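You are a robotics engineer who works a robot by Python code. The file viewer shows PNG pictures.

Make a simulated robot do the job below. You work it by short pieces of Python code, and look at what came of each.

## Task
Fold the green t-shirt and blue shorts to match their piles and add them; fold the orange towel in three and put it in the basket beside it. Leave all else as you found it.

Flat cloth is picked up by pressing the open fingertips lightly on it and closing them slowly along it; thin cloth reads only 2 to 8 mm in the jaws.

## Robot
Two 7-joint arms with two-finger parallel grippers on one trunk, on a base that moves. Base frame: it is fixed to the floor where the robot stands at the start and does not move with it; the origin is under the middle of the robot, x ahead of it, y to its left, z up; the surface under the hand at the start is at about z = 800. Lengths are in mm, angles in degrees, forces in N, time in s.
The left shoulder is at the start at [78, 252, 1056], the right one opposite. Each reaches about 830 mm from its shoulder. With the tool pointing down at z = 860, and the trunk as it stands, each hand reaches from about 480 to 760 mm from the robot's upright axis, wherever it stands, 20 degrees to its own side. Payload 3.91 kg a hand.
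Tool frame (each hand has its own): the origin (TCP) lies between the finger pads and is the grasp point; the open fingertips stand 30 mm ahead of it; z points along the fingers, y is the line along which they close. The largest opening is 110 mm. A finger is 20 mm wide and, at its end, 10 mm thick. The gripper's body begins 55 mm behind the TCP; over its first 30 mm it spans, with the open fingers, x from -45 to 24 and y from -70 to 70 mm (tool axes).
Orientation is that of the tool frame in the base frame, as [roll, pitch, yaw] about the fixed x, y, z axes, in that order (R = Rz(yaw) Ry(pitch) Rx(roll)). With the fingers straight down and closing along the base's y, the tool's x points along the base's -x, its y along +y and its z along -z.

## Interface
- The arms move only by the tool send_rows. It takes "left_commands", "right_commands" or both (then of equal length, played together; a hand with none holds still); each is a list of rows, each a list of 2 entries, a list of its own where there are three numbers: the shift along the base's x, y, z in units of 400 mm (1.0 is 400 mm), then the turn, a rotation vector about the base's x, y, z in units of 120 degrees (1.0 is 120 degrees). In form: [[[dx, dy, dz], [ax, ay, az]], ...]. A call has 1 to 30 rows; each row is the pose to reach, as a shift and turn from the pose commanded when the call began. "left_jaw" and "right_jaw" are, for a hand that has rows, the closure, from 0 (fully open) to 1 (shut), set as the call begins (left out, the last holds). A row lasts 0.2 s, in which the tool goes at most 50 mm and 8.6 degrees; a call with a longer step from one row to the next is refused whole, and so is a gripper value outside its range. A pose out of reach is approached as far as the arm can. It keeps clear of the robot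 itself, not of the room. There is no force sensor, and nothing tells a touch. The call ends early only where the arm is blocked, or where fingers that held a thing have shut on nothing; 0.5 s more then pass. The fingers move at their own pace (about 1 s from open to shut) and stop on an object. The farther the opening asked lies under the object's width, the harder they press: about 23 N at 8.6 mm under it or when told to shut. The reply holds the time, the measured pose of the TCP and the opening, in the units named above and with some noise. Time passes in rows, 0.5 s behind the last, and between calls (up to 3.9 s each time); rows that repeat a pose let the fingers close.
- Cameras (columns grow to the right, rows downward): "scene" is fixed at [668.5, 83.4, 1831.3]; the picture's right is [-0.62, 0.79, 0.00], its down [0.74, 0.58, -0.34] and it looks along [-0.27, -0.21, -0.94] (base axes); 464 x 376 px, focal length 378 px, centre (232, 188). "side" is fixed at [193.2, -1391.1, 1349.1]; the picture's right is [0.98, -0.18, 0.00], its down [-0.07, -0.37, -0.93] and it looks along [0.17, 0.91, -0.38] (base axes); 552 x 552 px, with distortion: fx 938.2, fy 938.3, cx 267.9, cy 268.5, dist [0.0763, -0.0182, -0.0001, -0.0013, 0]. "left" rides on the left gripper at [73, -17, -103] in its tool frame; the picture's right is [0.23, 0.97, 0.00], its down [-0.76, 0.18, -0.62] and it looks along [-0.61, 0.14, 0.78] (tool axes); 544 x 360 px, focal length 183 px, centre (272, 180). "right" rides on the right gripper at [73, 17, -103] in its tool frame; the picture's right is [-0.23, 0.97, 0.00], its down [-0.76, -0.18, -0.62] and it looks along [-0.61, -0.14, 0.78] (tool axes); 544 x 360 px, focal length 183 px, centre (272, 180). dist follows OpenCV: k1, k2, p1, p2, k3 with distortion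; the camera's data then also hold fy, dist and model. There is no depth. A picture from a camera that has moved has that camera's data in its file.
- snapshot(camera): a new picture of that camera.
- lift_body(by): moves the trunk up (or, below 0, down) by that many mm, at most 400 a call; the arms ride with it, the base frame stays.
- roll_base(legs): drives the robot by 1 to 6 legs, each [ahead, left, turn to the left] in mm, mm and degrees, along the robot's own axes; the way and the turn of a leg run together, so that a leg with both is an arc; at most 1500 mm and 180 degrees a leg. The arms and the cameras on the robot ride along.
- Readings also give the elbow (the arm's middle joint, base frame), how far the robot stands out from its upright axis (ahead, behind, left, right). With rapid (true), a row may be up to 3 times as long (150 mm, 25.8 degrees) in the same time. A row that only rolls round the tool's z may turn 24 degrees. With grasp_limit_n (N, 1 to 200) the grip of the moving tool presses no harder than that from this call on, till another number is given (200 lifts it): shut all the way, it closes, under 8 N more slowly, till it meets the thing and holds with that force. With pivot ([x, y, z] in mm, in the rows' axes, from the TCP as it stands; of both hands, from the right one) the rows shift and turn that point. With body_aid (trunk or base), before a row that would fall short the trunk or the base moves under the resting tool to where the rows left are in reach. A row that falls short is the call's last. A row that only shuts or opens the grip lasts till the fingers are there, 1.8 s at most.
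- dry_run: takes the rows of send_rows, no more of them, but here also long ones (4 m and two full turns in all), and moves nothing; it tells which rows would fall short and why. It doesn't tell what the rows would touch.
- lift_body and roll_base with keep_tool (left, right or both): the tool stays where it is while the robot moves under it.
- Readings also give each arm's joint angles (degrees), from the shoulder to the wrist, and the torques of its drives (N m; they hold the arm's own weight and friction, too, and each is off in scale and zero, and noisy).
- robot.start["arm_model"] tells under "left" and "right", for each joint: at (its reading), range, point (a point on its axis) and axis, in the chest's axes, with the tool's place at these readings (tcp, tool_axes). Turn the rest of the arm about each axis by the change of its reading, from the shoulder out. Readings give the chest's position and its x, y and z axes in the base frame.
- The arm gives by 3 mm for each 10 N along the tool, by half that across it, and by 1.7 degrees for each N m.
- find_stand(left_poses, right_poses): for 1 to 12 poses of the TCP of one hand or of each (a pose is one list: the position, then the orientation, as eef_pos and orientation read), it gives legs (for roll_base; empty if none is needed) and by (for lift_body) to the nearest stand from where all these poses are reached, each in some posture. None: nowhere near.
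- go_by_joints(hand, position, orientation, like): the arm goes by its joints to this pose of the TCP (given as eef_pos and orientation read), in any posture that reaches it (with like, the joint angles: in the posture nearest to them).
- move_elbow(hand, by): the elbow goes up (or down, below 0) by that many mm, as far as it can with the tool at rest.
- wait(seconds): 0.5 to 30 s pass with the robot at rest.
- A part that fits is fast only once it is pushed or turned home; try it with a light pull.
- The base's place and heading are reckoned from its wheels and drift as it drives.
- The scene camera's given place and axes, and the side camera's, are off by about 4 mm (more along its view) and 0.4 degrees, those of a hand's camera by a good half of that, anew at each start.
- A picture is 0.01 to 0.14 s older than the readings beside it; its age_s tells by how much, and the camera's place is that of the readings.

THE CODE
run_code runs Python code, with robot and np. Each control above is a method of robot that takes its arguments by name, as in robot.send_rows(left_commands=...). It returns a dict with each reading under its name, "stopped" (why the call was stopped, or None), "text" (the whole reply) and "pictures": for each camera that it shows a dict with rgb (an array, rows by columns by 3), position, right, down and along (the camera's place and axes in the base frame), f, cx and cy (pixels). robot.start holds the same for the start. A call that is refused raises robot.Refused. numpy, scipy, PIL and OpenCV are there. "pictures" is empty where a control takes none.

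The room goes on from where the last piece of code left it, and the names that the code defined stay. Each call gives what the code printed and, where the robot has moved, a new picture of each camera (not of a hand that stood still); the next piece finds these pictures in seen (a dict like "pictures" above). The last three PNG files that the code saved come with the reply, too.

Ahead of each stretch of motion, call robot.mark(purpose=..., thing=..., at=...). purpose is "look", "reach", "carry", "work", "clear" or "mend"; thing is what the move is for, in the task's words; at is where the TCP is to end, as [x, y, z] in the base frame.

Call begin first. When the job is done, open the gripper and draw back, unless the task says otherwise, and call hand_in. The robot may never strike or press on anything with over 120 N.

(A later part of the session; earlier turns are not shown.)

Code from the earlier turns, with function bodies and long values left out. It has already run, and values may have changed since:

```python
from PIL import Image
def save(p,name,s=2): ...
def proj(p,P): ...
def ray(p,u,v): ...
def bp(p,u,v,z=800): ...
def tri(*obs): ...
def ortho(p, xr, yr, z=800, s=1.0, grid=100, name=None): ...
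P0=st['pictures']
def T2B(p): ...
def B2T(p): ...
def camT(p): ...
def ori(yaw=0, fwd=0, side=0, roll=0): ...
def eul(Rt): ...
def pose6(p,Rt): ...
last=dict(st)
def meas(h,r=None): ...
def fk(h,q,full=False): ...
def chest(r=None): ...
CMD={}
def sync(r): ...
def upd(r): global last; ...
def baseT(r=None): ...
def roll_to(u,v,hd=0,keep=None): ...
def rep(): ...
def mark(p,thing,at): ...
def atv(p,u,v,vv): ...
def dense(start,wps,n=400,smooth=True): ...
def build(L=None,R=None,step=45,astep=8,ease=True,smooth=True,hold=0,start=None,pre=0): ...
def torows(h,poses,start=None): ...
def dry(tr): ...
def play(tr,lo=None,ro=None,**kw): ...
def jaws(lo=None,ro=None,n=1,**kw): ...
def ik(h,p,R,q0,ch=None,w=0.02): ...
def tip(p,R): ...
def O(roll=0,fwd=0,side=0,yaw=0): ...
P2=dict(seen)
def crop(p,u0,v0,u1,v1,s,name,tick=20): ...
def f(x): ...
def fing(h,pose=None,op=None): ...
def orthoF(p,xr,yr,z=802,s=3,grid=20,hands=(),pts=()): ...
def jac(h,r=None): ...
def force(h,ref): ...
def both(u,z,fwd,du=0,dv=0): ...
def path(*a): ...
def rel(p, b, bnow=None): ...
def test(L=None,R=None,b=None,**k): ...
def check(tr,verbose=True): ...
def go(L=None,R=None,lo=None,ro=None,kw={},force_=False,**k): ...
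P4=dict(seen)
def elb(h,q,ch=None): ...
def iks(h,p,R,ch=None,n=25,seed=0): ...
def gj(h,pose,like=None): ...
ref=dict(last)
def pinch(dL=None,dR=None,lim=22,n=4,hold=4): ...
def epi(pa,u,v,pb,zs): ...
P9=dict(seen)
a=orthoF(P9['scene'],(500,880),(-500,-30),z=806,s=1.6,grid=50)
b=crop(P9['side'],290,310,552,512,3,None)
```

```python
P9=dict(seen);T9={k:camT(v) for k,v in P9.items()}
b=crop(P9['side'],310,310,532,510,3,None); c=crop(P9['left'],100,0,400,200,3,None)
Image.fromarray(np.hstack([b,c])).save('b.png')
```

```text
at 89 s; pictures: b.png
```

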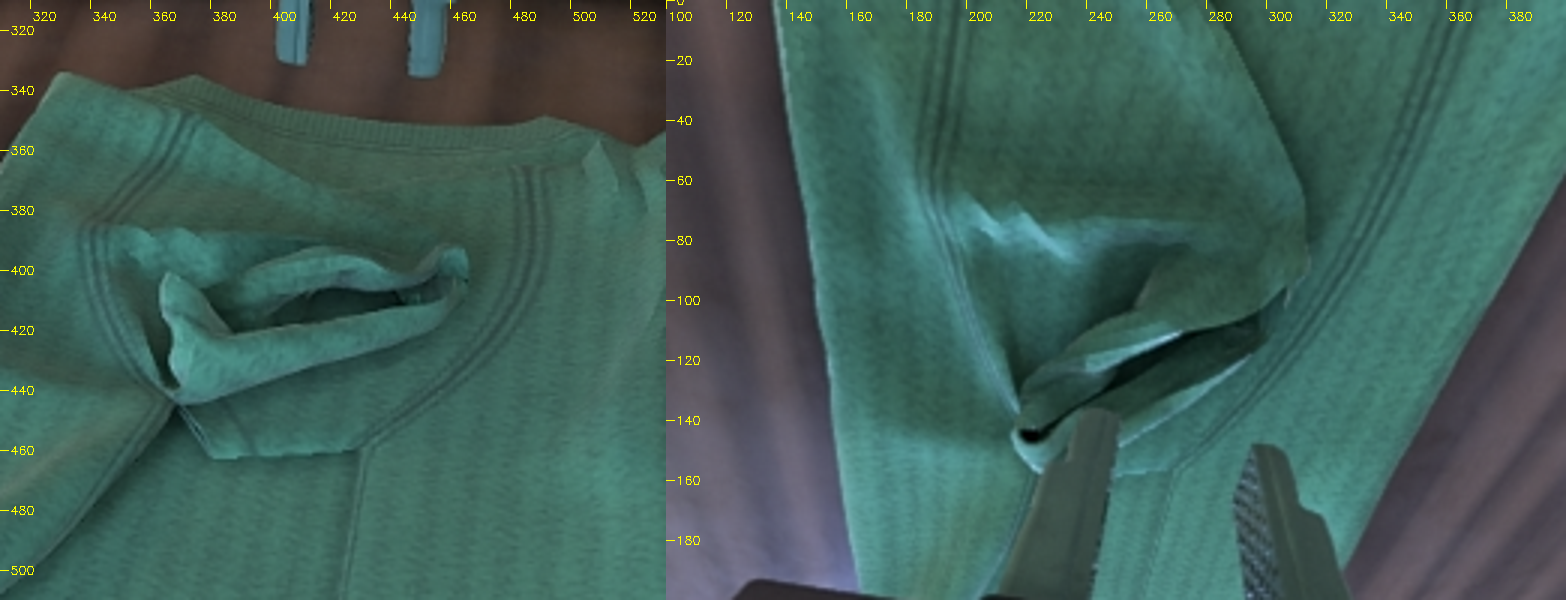

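```python
print(tri((T9['side'],365,401),(T9['left'],219,140)),tri((T9['side'],464,394),(T9['left'],311,92)),tri((T9['side'],366,444),(T9['left'],222,157)),tri((T9['side'],420,394),(T9['left'],262,111)))
a=orthoF(P9['scene'],(520,880),(-450,-30),z=820,s=1.8,grid=50)
b=orthoF(P9['left'],(520,880),(-450,-30),z=820,s=1.8,grid=50)
Image.fromarray(np.hstack([a,b])).save('a.png')
```

```text
(array([ 643.1, -319.9,  843.7]), [0.2190215628435681, 0.21902156284375168]) (array([ 740.2, -246.3,  824.7]), [2.668872148242475, 2.6688721482422424]) (array([ 647.6, -360.3,  818. ]), [3.9833363479489314, 3.9833363479487955]) (array([ 692.2, -276.2,  835.3]), [4.787728651150917, 4.787728651150865])
at 89 s; pictures: a.png
```

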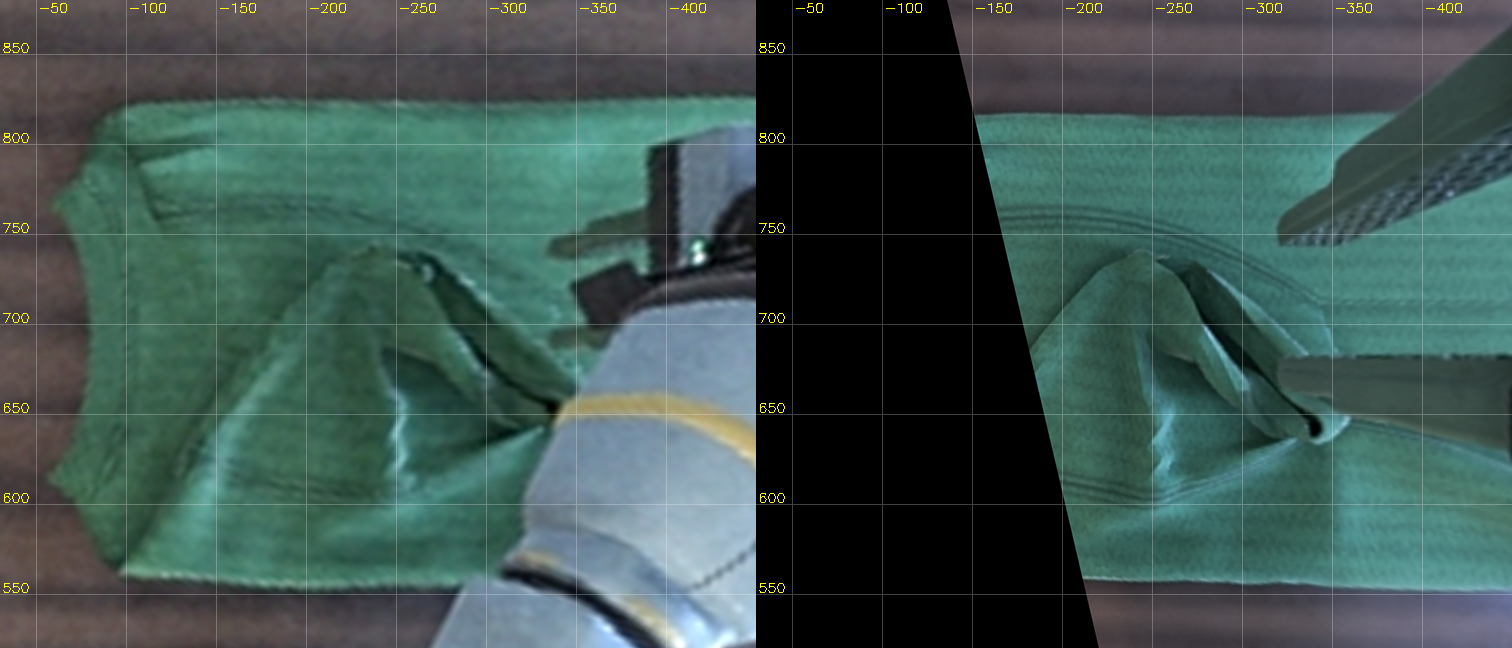

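```python
Rc_=O(-55,0,0)
mark('mend','green t-shirt',[712,-350,845])
go([tip([650,-272,865],Rc_),tip([650,-277,826],Rc_)],lo=38,step=35)
go([tip([672,-304,822],Rc_),tip([697,-333,816],Rc_),tip([714,-352,813],Rc_),tip([724,-364,830],Rc_),tip([726,-375,900],Rc_)],step=14);
```

```text
left at [ 649.9 -276.8  855.5] err [-0.1  0.2 -0.5] ang 0.2 open 37.9
left at [ 725.5 -375.1  930.9] err [-0.5 -0.1  0.9] ang 0.2 open 37.9
at 94 s; pictures: scene, left, side
```

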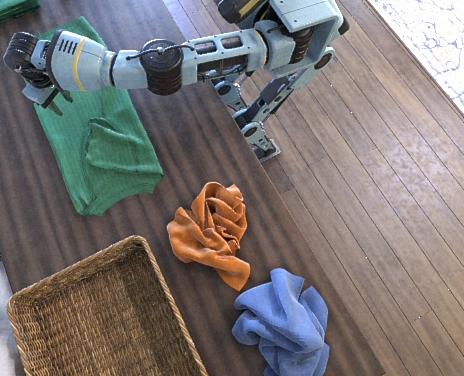

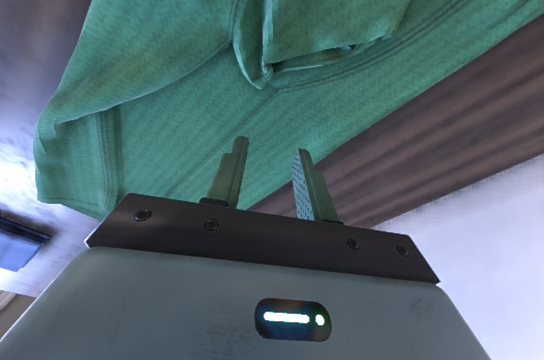

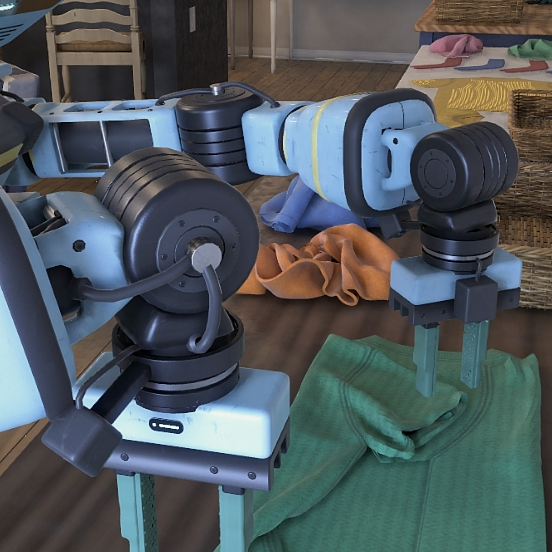

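```python
def snap(*names):
    d=dict(seen)
    for n in names: d[n]=robot.snapshot(camera=n)['pictures'][n]
    return d
P10=snap('right')
a=orthoF(P10['scene'],(480,880),(-820,-30),z=806,s=1.1,grid=50)
b=orthoF(P10['left'],(480,880),(-820,-250),z=806,s=1.1,grid=50)
c=crop(P10['right'],120,60,340,220,4,None)
top=np.hstack([a,b]);bot=np.zeros((c.shape[0],top.shape[1],3),np.uint8);bot[:,:c.shape[1]]=c
Image.fromarray(np.vstack([top,bot])).save('a.png')
```

```text
at 94 s; pictures: a.png
```

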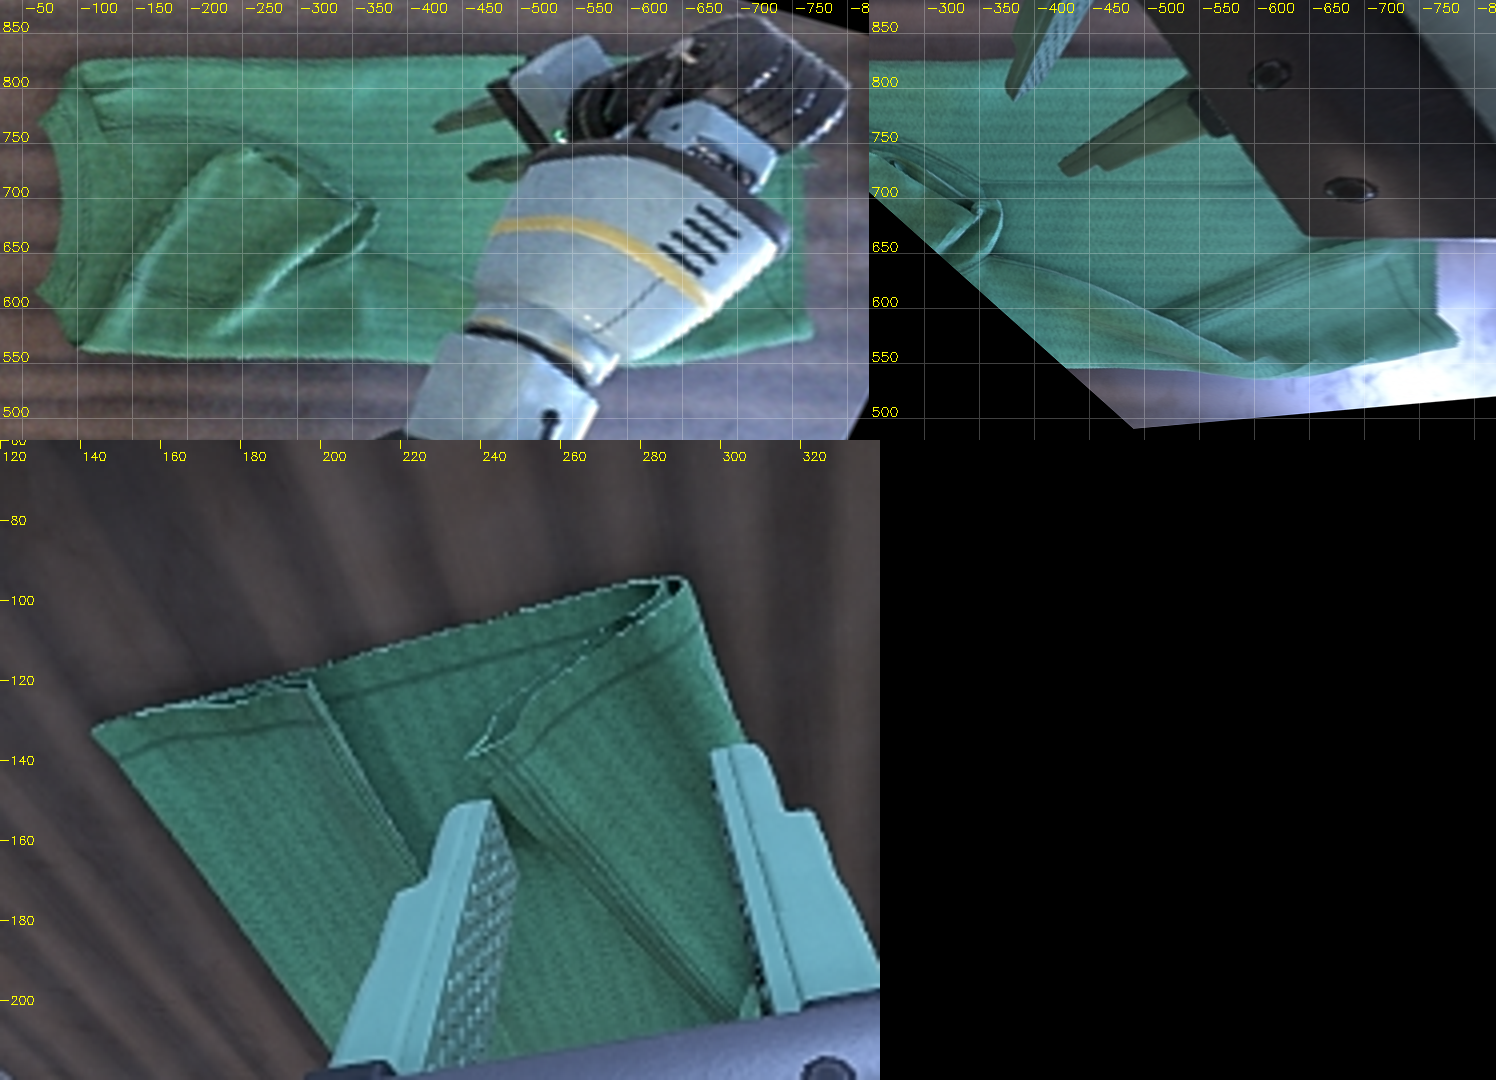

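```python
a=crop(P4['left'],0,80,140,340,4,None); b=crop(P10['right'],424,80,544,340,4,None); c=crop(P2['left'],0,80,120,340,4,None)
Image.fromarray(np.hstack([a,b,c])).save('a.png')
```

```text
at 94 s; pictures: a.png
```

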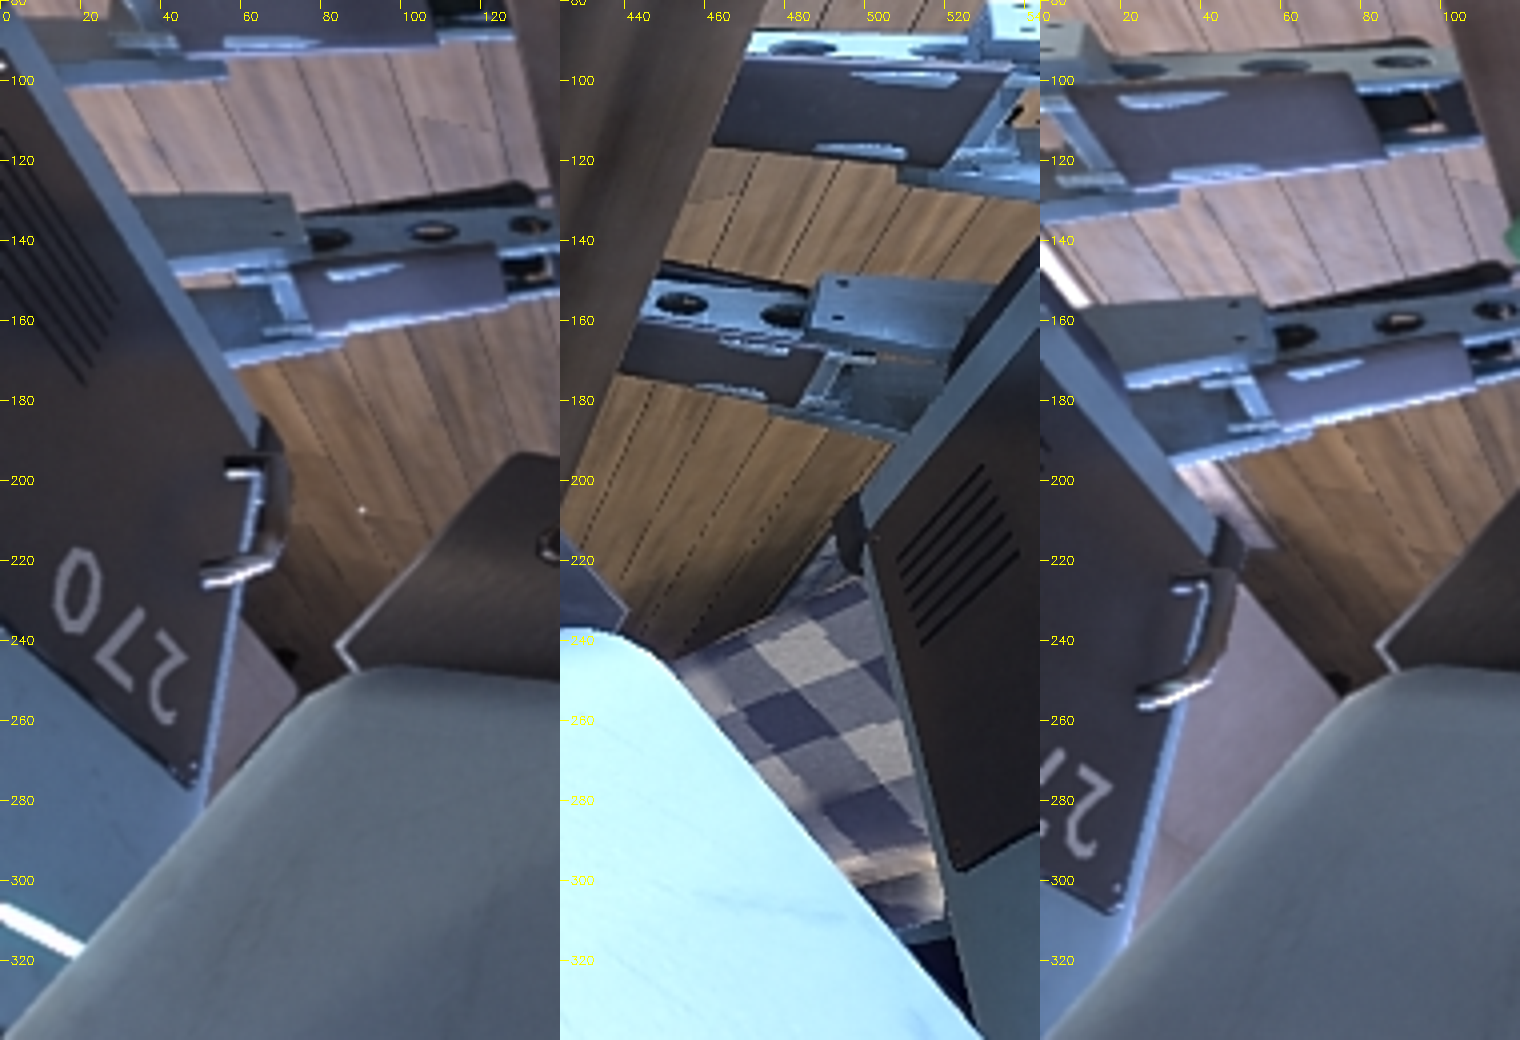

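```python
def shifted(p,b,mirror=False):
    q=camT(p);q['position']=q['position']-[b[0],b[1],0]
    if mirror:
        for k in('position','right','down','along'): q[k]=q[k]*[1,-1,1]
    return q
A=shifted(P4['left'],(56.5,-434.5));B=shifted(P10['right'],(56.5,-434.5),True);C=shifted(P2['left'],(-2,-434.9))
print('low',tri((A,64,193),(B,501,211),(C,43,221)))
print('up',tri((A,48,277),(B,523,297),(C,19,308)))
print('handle',tri((A,68,222),(C,42,249)),tri((A,71,197),(C,49,226)))
Sd=dict(P0['side']);print(atv(Sd,33,256,-110),atv(Sd,8,300,-110))
```

```text
low (array([  -4. , -130.2,  765.4]), [5.584217218979076, 13.408811679619488, 10.136322268926953])
up (array([ 109.7, -150. ,  958.9]), [3.8166175766882766, 8.470318500627656, 6.3628255069685276])
handle (array([  54.8, -143.4,  844. ]), [1.0126220392650531, 1.0126220392650451]) (array([  51.5, -101.3,  804. ]), [4.68007863763284, 4.680078637632876])
[  91.6 -110.   859.3] [  51.1 -110.   794.4]
at 94 s; pictures: none, as the robot has not moved
```

```python
mark('mend','green t-shirt',[660,-712,880])
go([tip([690,-400,960],O(-90,0))],[tip([660,-712,850],O(90))],ro=40);
```

```text
left at [ 690.3 -399.7  990.2] err [0.3 0.3 0.2] ang 0.3 open 37.9
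right at [ 659.9 -712.3  880.1] err [-0.1 -0.3  0.1] ang 0.1 open 40.5
at 96 s; pictures: scene, right, left, side
```

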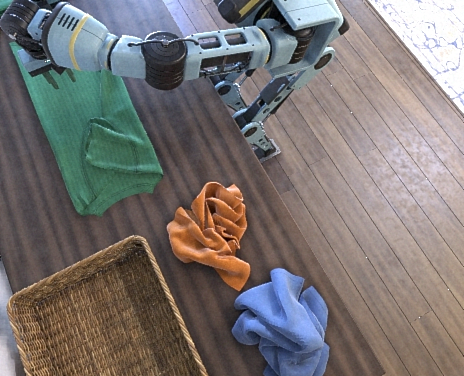

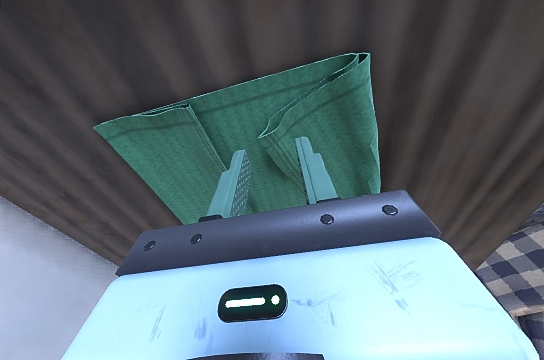

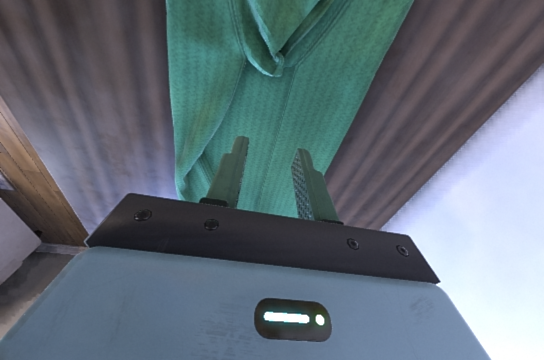

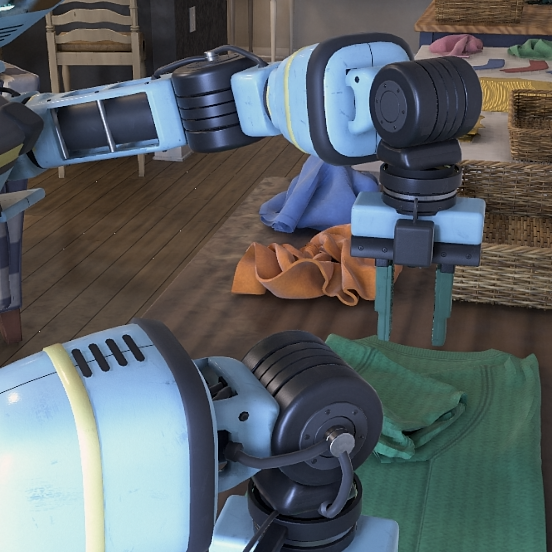

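```python
P11=dict(seen)
c=crop(P11['right'],160,40,400,220,4,'a.png')
```

```text
at 96 s; pictures: a.png
```

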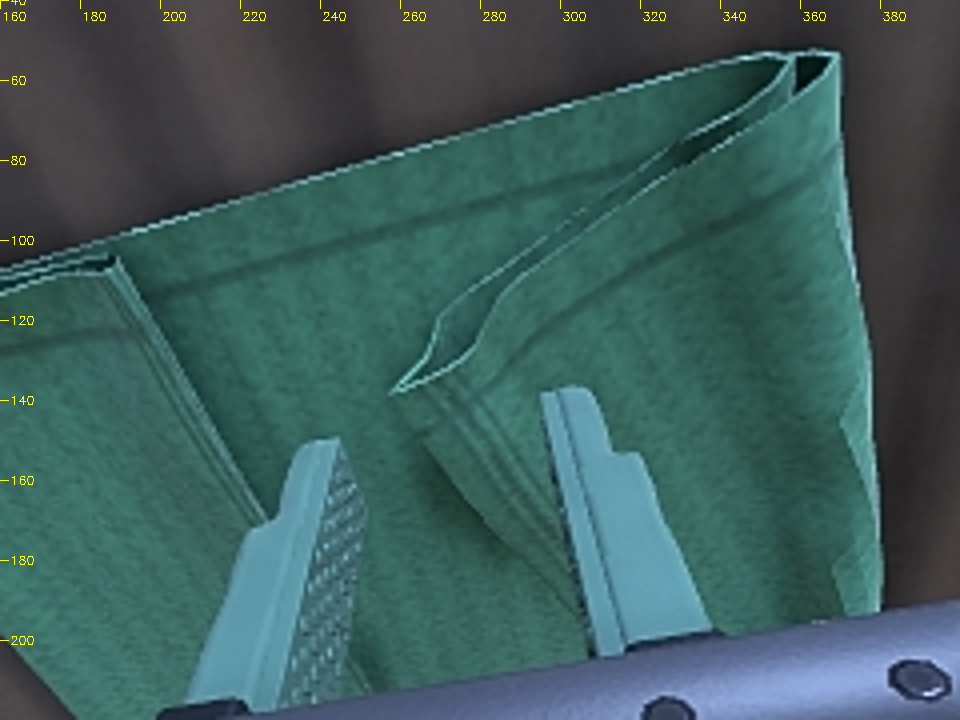

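```python
A=camT(P10['right']);B=camT(P11['right'])
print(tri((A,236.5,139),(B,257,138.5)),tri((A,291,94),(B,369.5,53)),tri((A,143,132),(B,94,127)),tri((A,198,120.5),(B,189,104)))
Image.fromarray(orthoF(P11['right'],(520,860),(-800,-520),z=806,s=2.2,grid=20,hands=['right'])).save('a.png')
```

```text
(array([ 676.4, -708.4,  810.5]), [1.0524760749812032, 1.0524760749813047]) (array([ 571.5, -757.6,  808.3]), [1.337390313445702, 1.3373903134455463]) (array([ 823.6, -757.4,  814.6]), [1.5898590198600502, 1.589859019859972]) (array([ 730. , -752.6,  803.4]), [0.7797753478471695, 0.7797753478473118])
at 96 s; pictures: a.png
```

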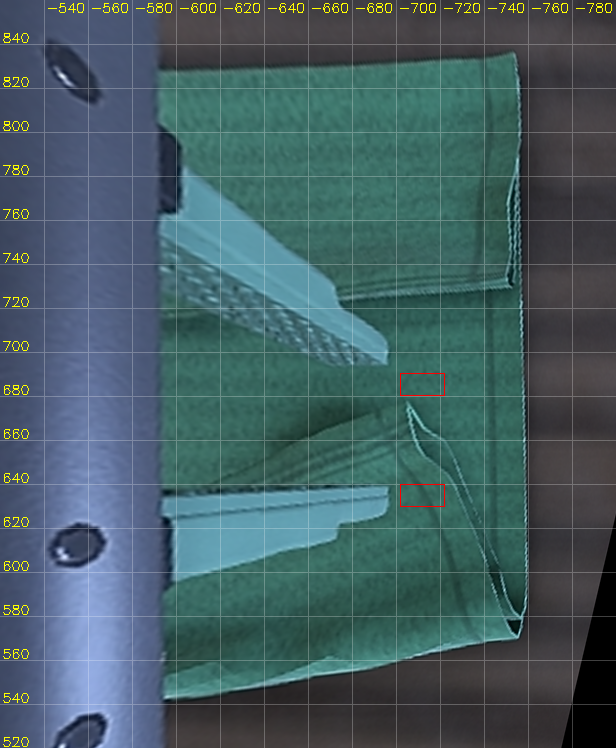

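```python
go(R=[tip([661,-698,830],O(90)),tip([661,-697,806],O(90))],step=20)
pinch(None,[-6,0,0],n=4,hold=3)
if last['right_opening']>1.5:
    go(R=[tip([650,-715,822],O(90)),tip([640,-745,818],O(90))],step=12,kw=dict(grasp_limit_n=200))
```

```text
right at [ 661.4 -696.7  836.3] err [0.4 0.3 0.3] ang 0.2 open 40.6
right at [ 654.5 -697.2  836. ] err [-0.5 -0.2  0. ] ang 0.2 open 2.7
right at [ 639.4 -744.8  847.8] err [-0.6  0.2 -0.2] ang 0.3 open 2.7
at 101 s; pictures: scene, right, side
```

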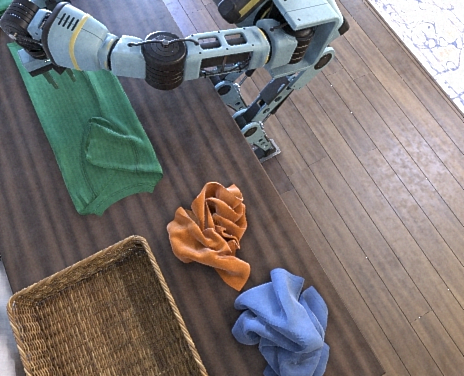

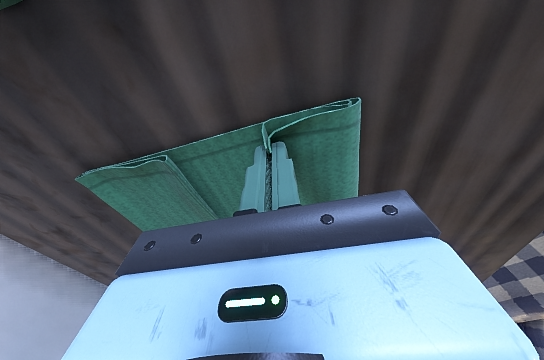

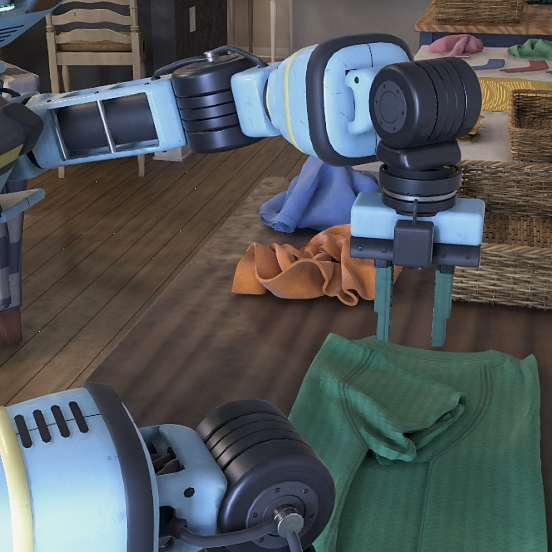

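```python
mark('clear','green t-shirt',[500,-520,950])
go(R=[tip([640,-745,813],O(90))],step=10); jaws(None,36)
go(R=[tip([644,-745,860],O(90)),tip([600,-730,930],O(60))],ro=45)
P12=dict(seen)
bA=(180,-670,0); bB=(180,-310,0)
test([tip([798,-738,930],O(0,10)),tip([798,-738,800],O(0,10)),tip([798,-600,945],O(0,10))],[tip([590,-738,930],O(0)),tip([590,-738,800],O(0)),tip([590,-600,945],O(0))],b=bA);
test([tip([798,-240,945],O(0,10)),tip([798,-122,828],O(0,10)),tip([798,-300,930],O(0,10)),tip([790,-420,800],O(0,15))],[tip([590,-240,945],O(0)),tip([590,-122,828],O(0)),tip([590,-300,930],O(0)),tip([590,-420,800],O(0))],b=bB);
```

```text
right at [ 640.5 -744.8  842.9] err [ 0.5  0.2 -0.1] ang 0.2 open 2.7
right at [ 640.5 -744.9  842.9] err [ 0.5  0.1 -0.1] ang 0.2 open 35.7
right at [ 600.1 -730.7  960.1] err [ 0.1 -0.7  0.1] ang 0.1 open 44.7
(180, -670, 0) every row is in reach
(180, -310, 0) right hand would fall short: row 16 (row 16: the arm would meet the robot's body; short by 20.0 mm and 0.0 degrees; another posture of the arm reaches the last pose; with body_aid the robot looks for a place from which the rows are in reach)
at 104 s; pictures: scene, right, side
```

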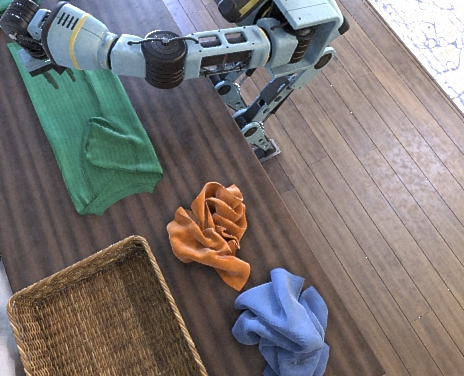

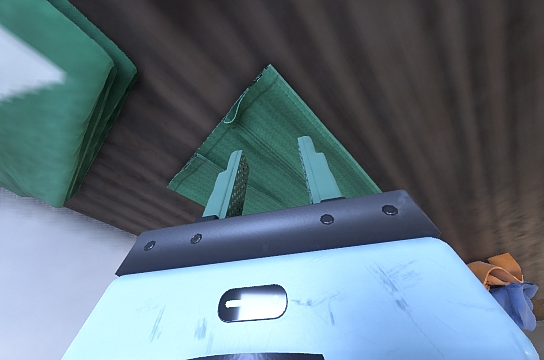

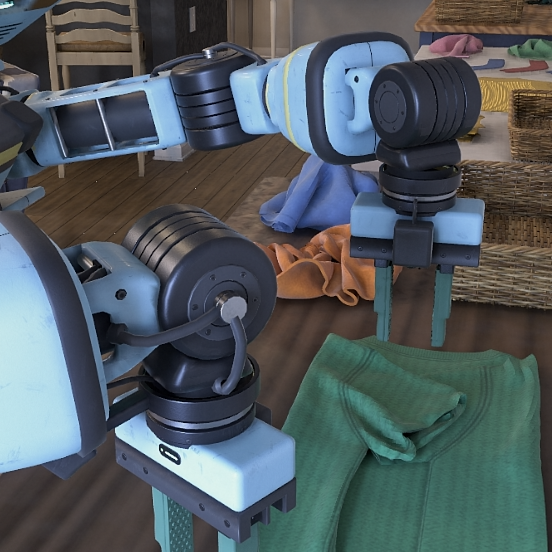

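```python
mark('reach','green t-shirt',[798,-742,880])
roll_to(175,-665,0)
go([tip([800,-735,900],O(0,8)),tip([800,-742,850],O(0,8))],[tip([600,-770,900],O(5)),tip([592,-742,850],O(0))],lo=45,ro=45); rep()
```

```text
base [ 167.3 -662.2    0.2] None
left at [ 796.  -743.   879.5] err [ 0.2 -1.  -0.2] ang 0.1 open 44.9
right at [ 592.3 -742.6  879.3] err [ 0.3 -0.6 -0.7] ang 0.4 open 44.7
left [ 796.  -743.   879.5] z [ 0.1  0.  -1. ] y [-0.  1.  0.] open 44.9 q [127, -13, -99, 42, 94, -82, 55] elb [ 565. -511. 1080.]
right [ 592.3 -742.6  879.3] z [ 0. -0. -1.] y [ 0.  1. -0.] open 44.7 q [133, 29, -99, 118, 96, -83, 88] elb [  553. -1046.  1106.]
t 109.6 base [ 167.5 -662.6    0.2] chest [ 232. -661. 1068.] out [660.0, 310.0, 320.0, 450.0] trunk [-320.0, 195.0]
at 110 s; pictures: scene, right, left, side
```

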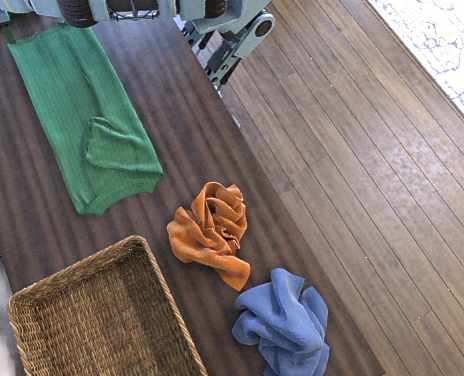

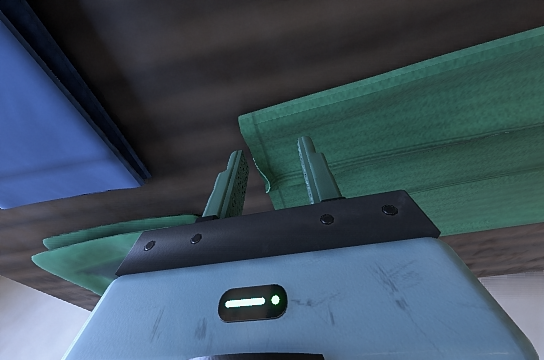

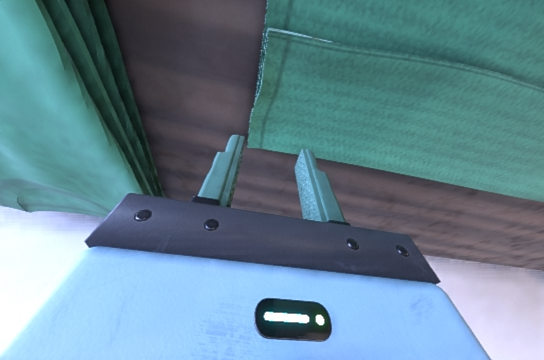

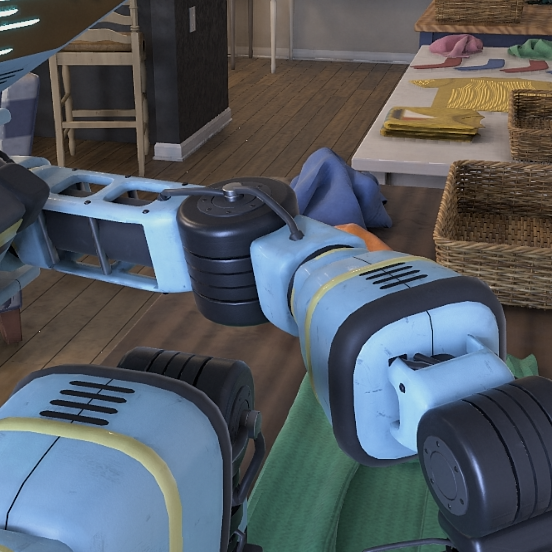

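```python
P13=dict(seen)
a=orthoF(P13['left'],(690,880),(-820,-660),z=805,s=3,hands=['left']);b=orthoF(P13['right'],(510,700),(-820,-660),z=805,s=3,hands=['right'])
Image.fromarray(np.hstack([a,b])).save('a.png')
```

```text
at 110 s; pictures: a.png
```

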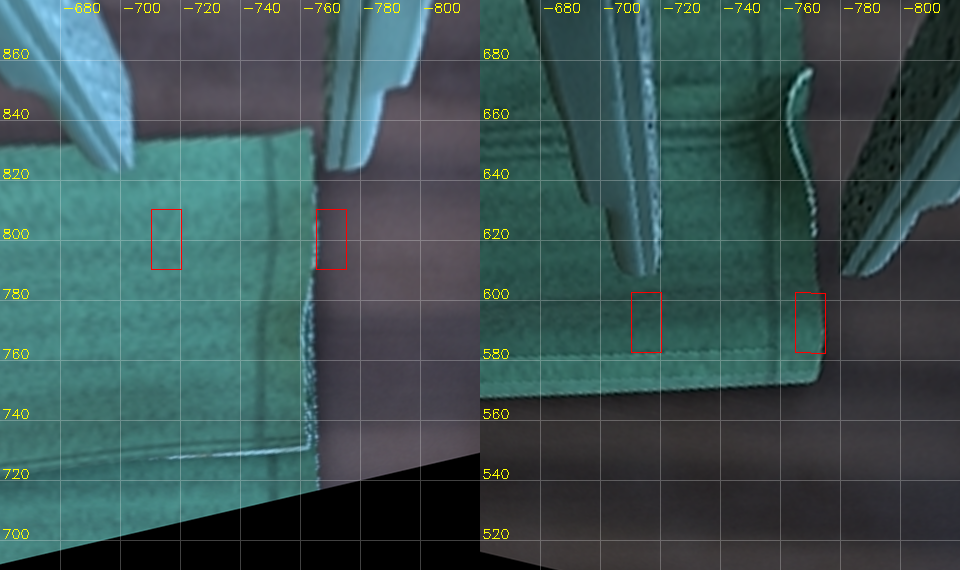

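```python
RL=O(0,6,4);RR=O(0,0,4)
go([tip([802,-746,815],RL)],[tip([604,-755,815],RR)],step=25)
ref=dict(last)
go([tip([802,-746,801],RL)],[tip([604,-755,801],RR)],step=8)
print(force('left',ref),force('right',ref))
```

```text
2 rows left hand would fall short: row 1, 2 (row 1: the arm would meet the robot's body; short by 17.0 mm and 2.0 degrees; no clear posture reaches the last pose from here; it does with the base 0.0 mm ahead and -100.0 to the left; it does with the tool turned by [-14.0, -5.0, -2.0] degrees about the base axes; with body_aid the robot looks for a place from which the rows are in reach)
Traceback (most recent call last):
  File "code61", line 3, in <module>
    go([tip([802,-746,815],RL)],[tip([604,-755,815],RR)],step=25)
    ~~^^^^^^^^^^^^^^^^^^^^^^^^^^^^^^^^^^^^^^^^^^^^^^^^^^^^^^^^^^^
  File "code25", line 10, in go
    if not check(tr) and not force_: raise RuntimeError('not in reach; nothing moved')
                                     ^^^^^^^^^^^^^^^^^^^^^^^^^^^^^^^^^^^^^^^^^^^^^^^^^
RuntimeError: not in reach; nothing moved
at 110 s; pictures: scene, side
```

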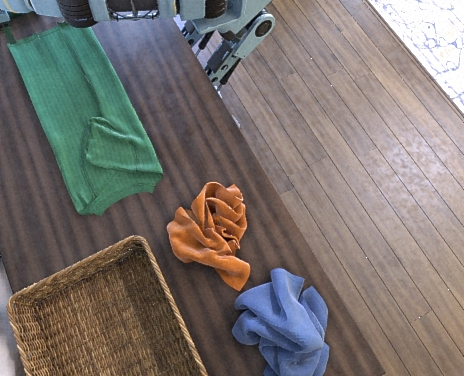

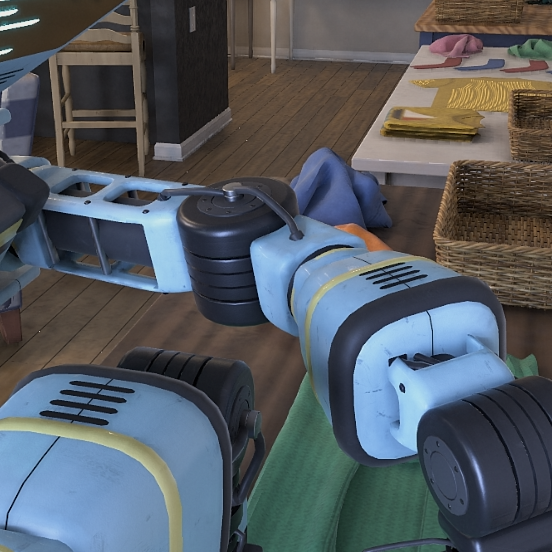

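```python
for fl,sl,fr,sr in[(12,4,0,4),(12,4,8,4),(18,4,10,4),(8,0,0,4),(12,2,12,6),(20,4,20,4)]:
    tr=build([tip([802,-746,815],O(0,fl,sl)),tip([802,-746,800],O(0,fl,sl))],[tip([604,-755,815],O(0,fr,sr)),tip([604,-755,800],O(0,fr,sr))],step=25)
    print(fl,sl,fr,sr,check(tr,False))
```

```text
12 4 0 4 True
12 4 8 4 True
18 4 10 4 True
8 0 0 4 True
12 2 12 6 True
20 4 20 4 True
at 110 s; pictures: scene, side
```

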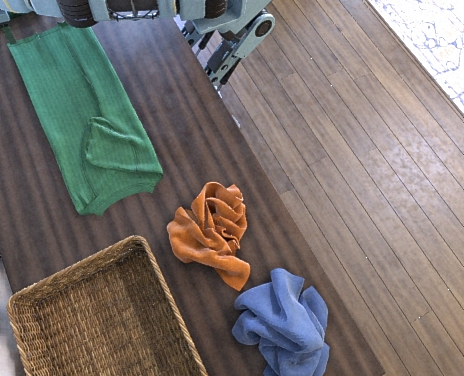

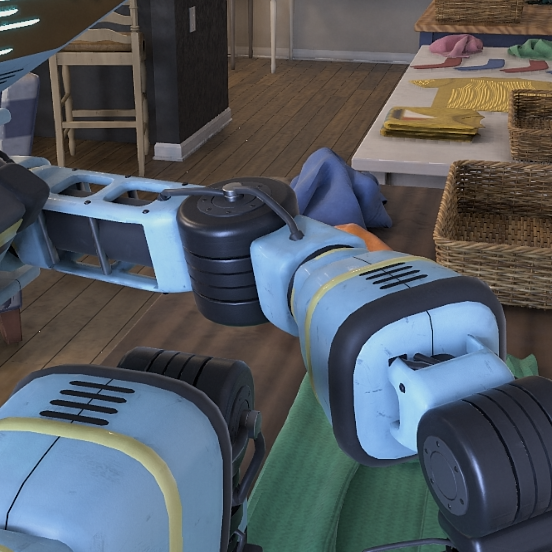

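```python
RL=O(0,12,4);RR=O(0,4,4)
go([tip([802,-746,816],RL)],[tip([604,-755,815],RR)],step=25)
ref=dict(last)
go([tip([802,-746,802.5],RL)],[tip([604,-755,801.5],RR)],step=8)
print(force('left',ref),force('right',ref))
```

```text
left at [ 796.3 -749.8  845.5] err [ 0.5 -1.7  0.2] ang 0.3 open 44.9
right at [ 602.4 -758.1  844.8] err [ 0.5 -1.  -0.1] ang 0.4 open 44.7
left at [ 796.4 -748.6  831.4] err [ 0.6 -0.6 -0.4] ang 0.3 open 44.9
right at [ 602.5 -758.2  832. ] err [ 0.5 -1.1  0.6] ang 0.4 open 44.9
[ 0.8  1.4 -2. ] [-1.  -2.5  3.1]
at 112 s; pictures: scene, right, left, side
```

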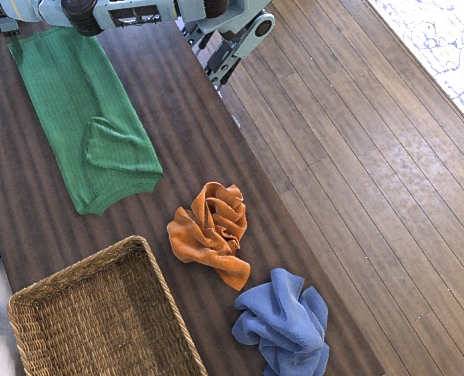

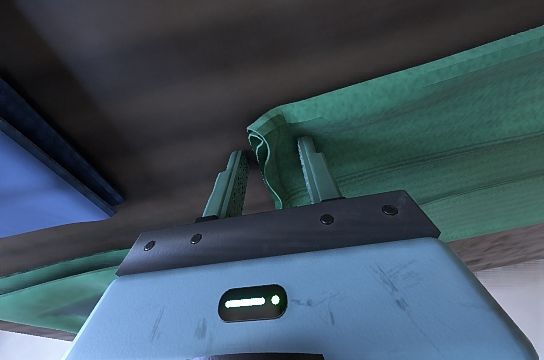

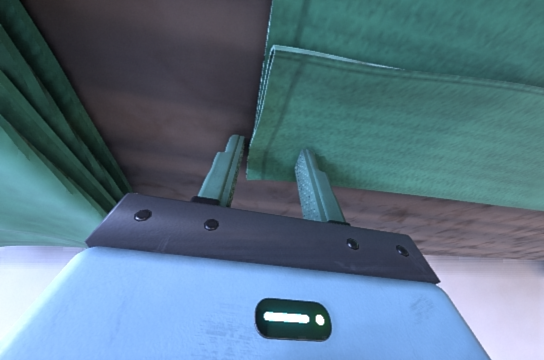

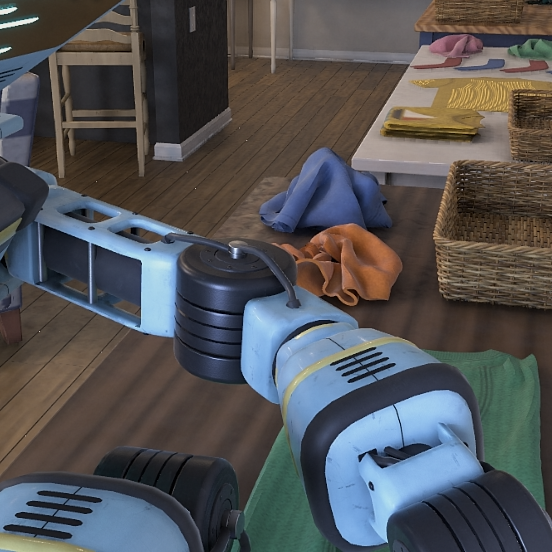

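```python
go([tip([802,-746,797.5],RL)],[tip([604,-755,800],RR)],step=8)
print(force('left',ref),force('right',ref))
e=meas('left')[0][2]-CMD['left'][0][2]
if e>1:
    pinch([0,16,-.8],[0,16,-.8])
```

```text
left at [ 796.  -749.1  830.1] err [ 0.2 -1.1  3.3] ang 0.1 open 44.9
right at [ 602.4 -758.1  832. ] err [ 0.5 -1.   2.1] ang 0.3 open 44.9
[-0.7  2.8  8.2] [ 0.6 -3.2  5.1]
left at [ 796.1 -734.   831.2] err [ 0.3 -2.   5.2] ang 0.3 open 4.4
right at [ 602.5 -742.9  832. ] err [ 0.6 -1.8  2.9] ang 0.3 open 4.2
at 114 s; pictures: scene, right, left, side
```

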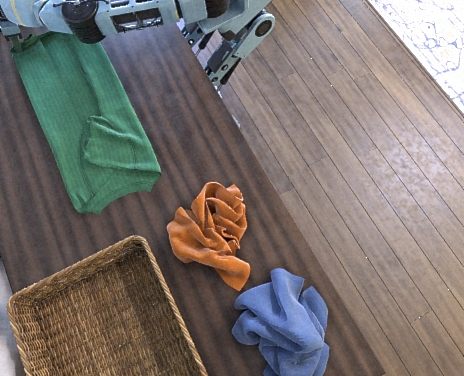

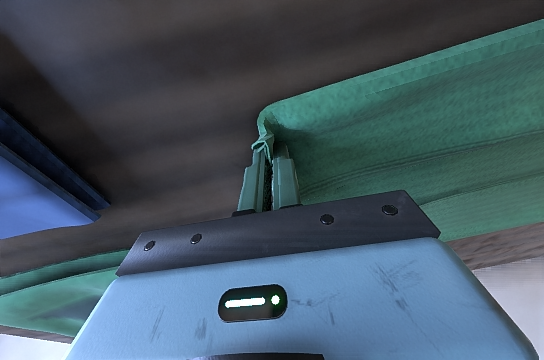

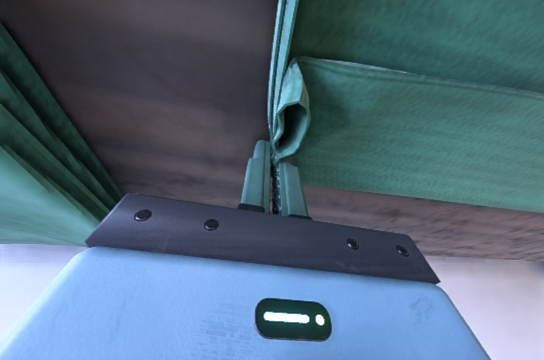

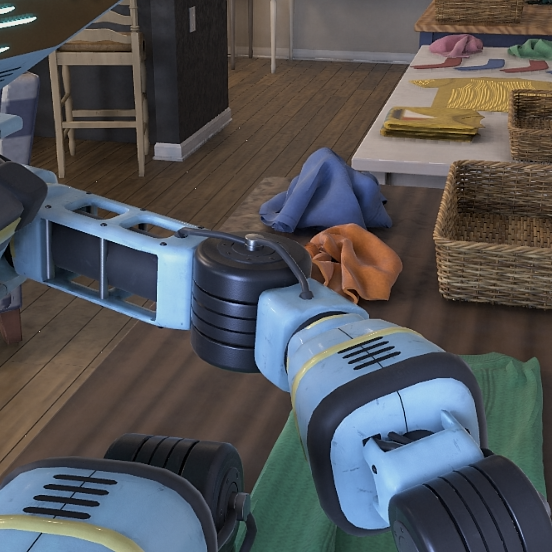

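```python
mark('work','green t-shirt',[700,-118,858])
RL=O(0,10,0);RR=O(0,4,0)
go([tip([803,-712,840],RL),tip([804,-660,905],RL),tip([804,-597,945],RL)],[tip([602,-720,840],RR),tip([601,-667,905],RR),tip([601,-603,945],RR)],step=26,kw=dict(grasp_limit_n=200))
```

```text
left at [ 799.  -598.4  974.3] err [ 0.2 -1.4 -0.2] ang 0.4 open 4.2
right at [ 599.2 -604.1  975. ] err [ 0.3 -1.1  0.1] ang 0.1 open 4.1
at 117 s; pictures: scene, right, left, side
```

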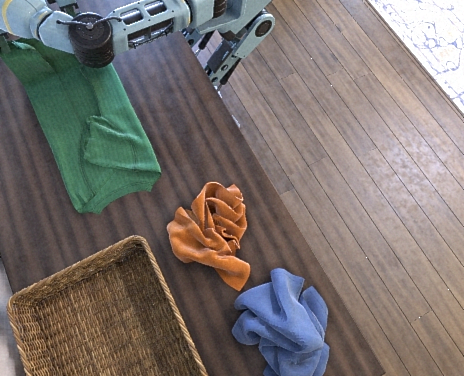

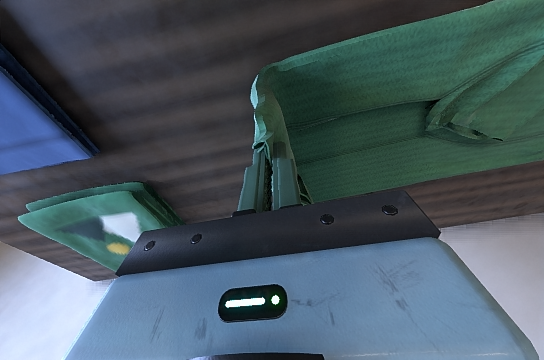

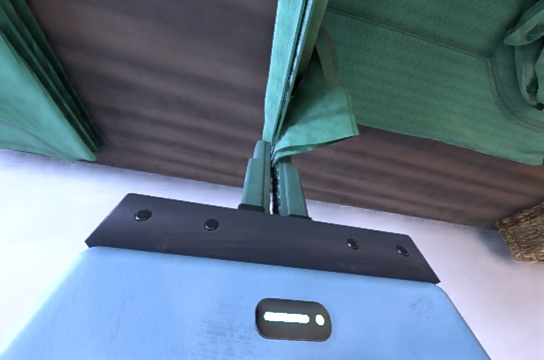

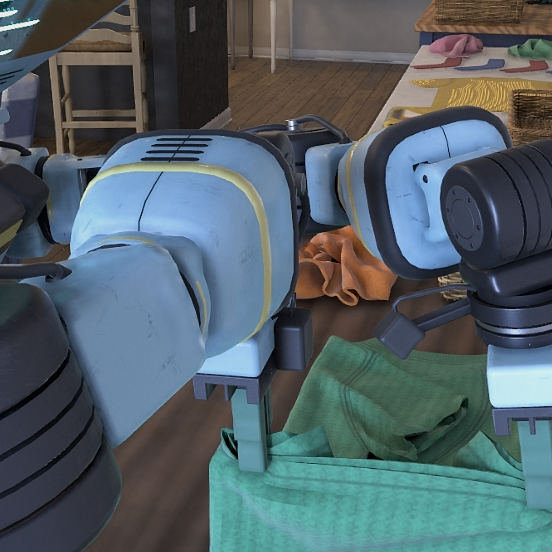

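```python
b=baseT(); roll_to(b[0],b[1]+375,b[2]); rep()
```

```text
base [ 167.8 -278.    -0.3] None
left [ 799.  -222.7  974.4] z [ 0.2 -0.  -1. ] y [ 0.  1. -0.] open 4.2 q [128, 13, -80, 69, 83, -97, 56] elb [ 579.   14. 1094.]
right [ 598.8 -227.5  974.8] z [ 0.1 -0.  -1. ] y [0. 1. 0.] open 4.1 q [140, 5, -90, 97, 104, -90, 92] elb [ 566. -536. 1158.]
t 120.7 base [ 167.8 -278.    -0.3] chest [ 231. -281. 1068.] out [660.0, 310.0, 370.0, 320.0] trunk [-320.0, 195.0]
at 121 s; pictures: scene, right, left, side
```

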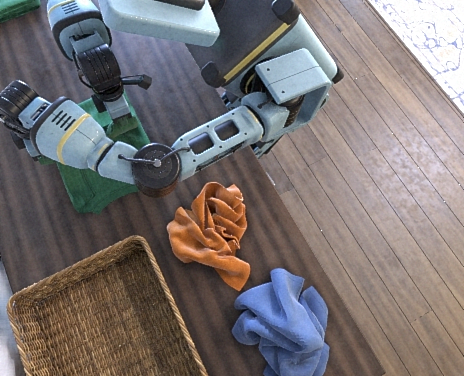

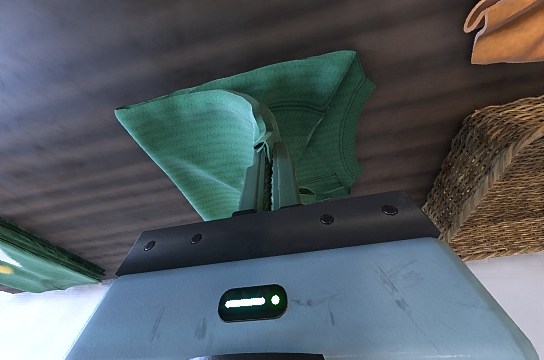

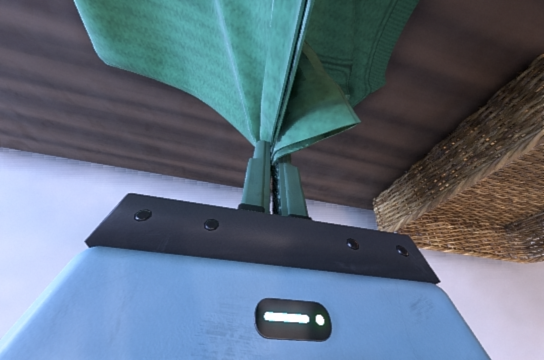

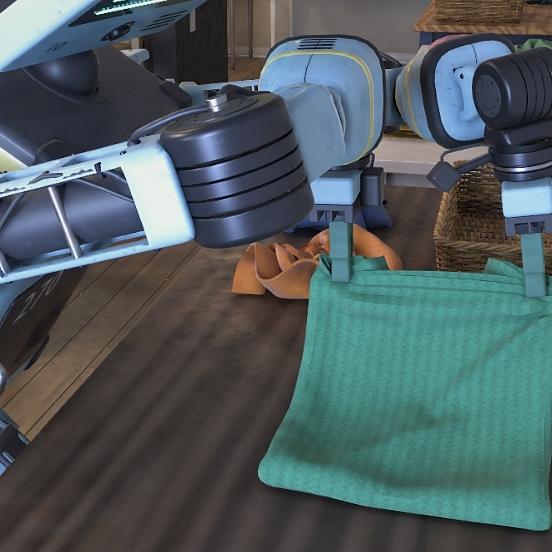

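```python
P14=dict(seen);A=camT(P14['right']);B=camT(P14['left']);Sd=camT(P14['side'])
print('fold near',bp(A,115,110,812),bp(Sd,258,472,812),'fold far',bp(B,105,62,812),bp(Sd,548,522,812))
print('shoulder near',bp(A,356,50,805),'collar tips',bp(A,376,83,805),bp(A,361,172,805), bp(B,387,85,805))
```

```text
fold near [ 565.8 -444.7  812. ] [ 554.9 -427.7  812. ] fold far [ 827.3 -436.9  812. ] [ 828.5 -436.3  812. ]
shoulder near [ 575.8 -114.9  805. ] collar tips [620.3 -86.2 805. ] [779.5 -92.7 805. ] [772.  -82.2 805. ]
at 121 s; pictures: none, as the robot has not moved
```

```python
RL=O(0,10,-8);RR=O(0,4,-5)
go([tip([803,-180,900],O(0,10,-3)),tip([802,-142,850],RL),tip([802,-130,830],RL)],[tip([600,-184,900],O(0,4,-2)),tip([600,-146,850],RR),tip([600,-134,830],RR)],step=22);
```

```text
left at [ 797.1 -126.7  859.4] err [ 0.3 -0.8  0.1] ang 0.3 open 4.2
right at [ 598.  -131.6  859.9] err [ 0.1 -0.3  0.1] ang 0.2 open 4.1
at 124 s; pictures: scene, right, left, side
```

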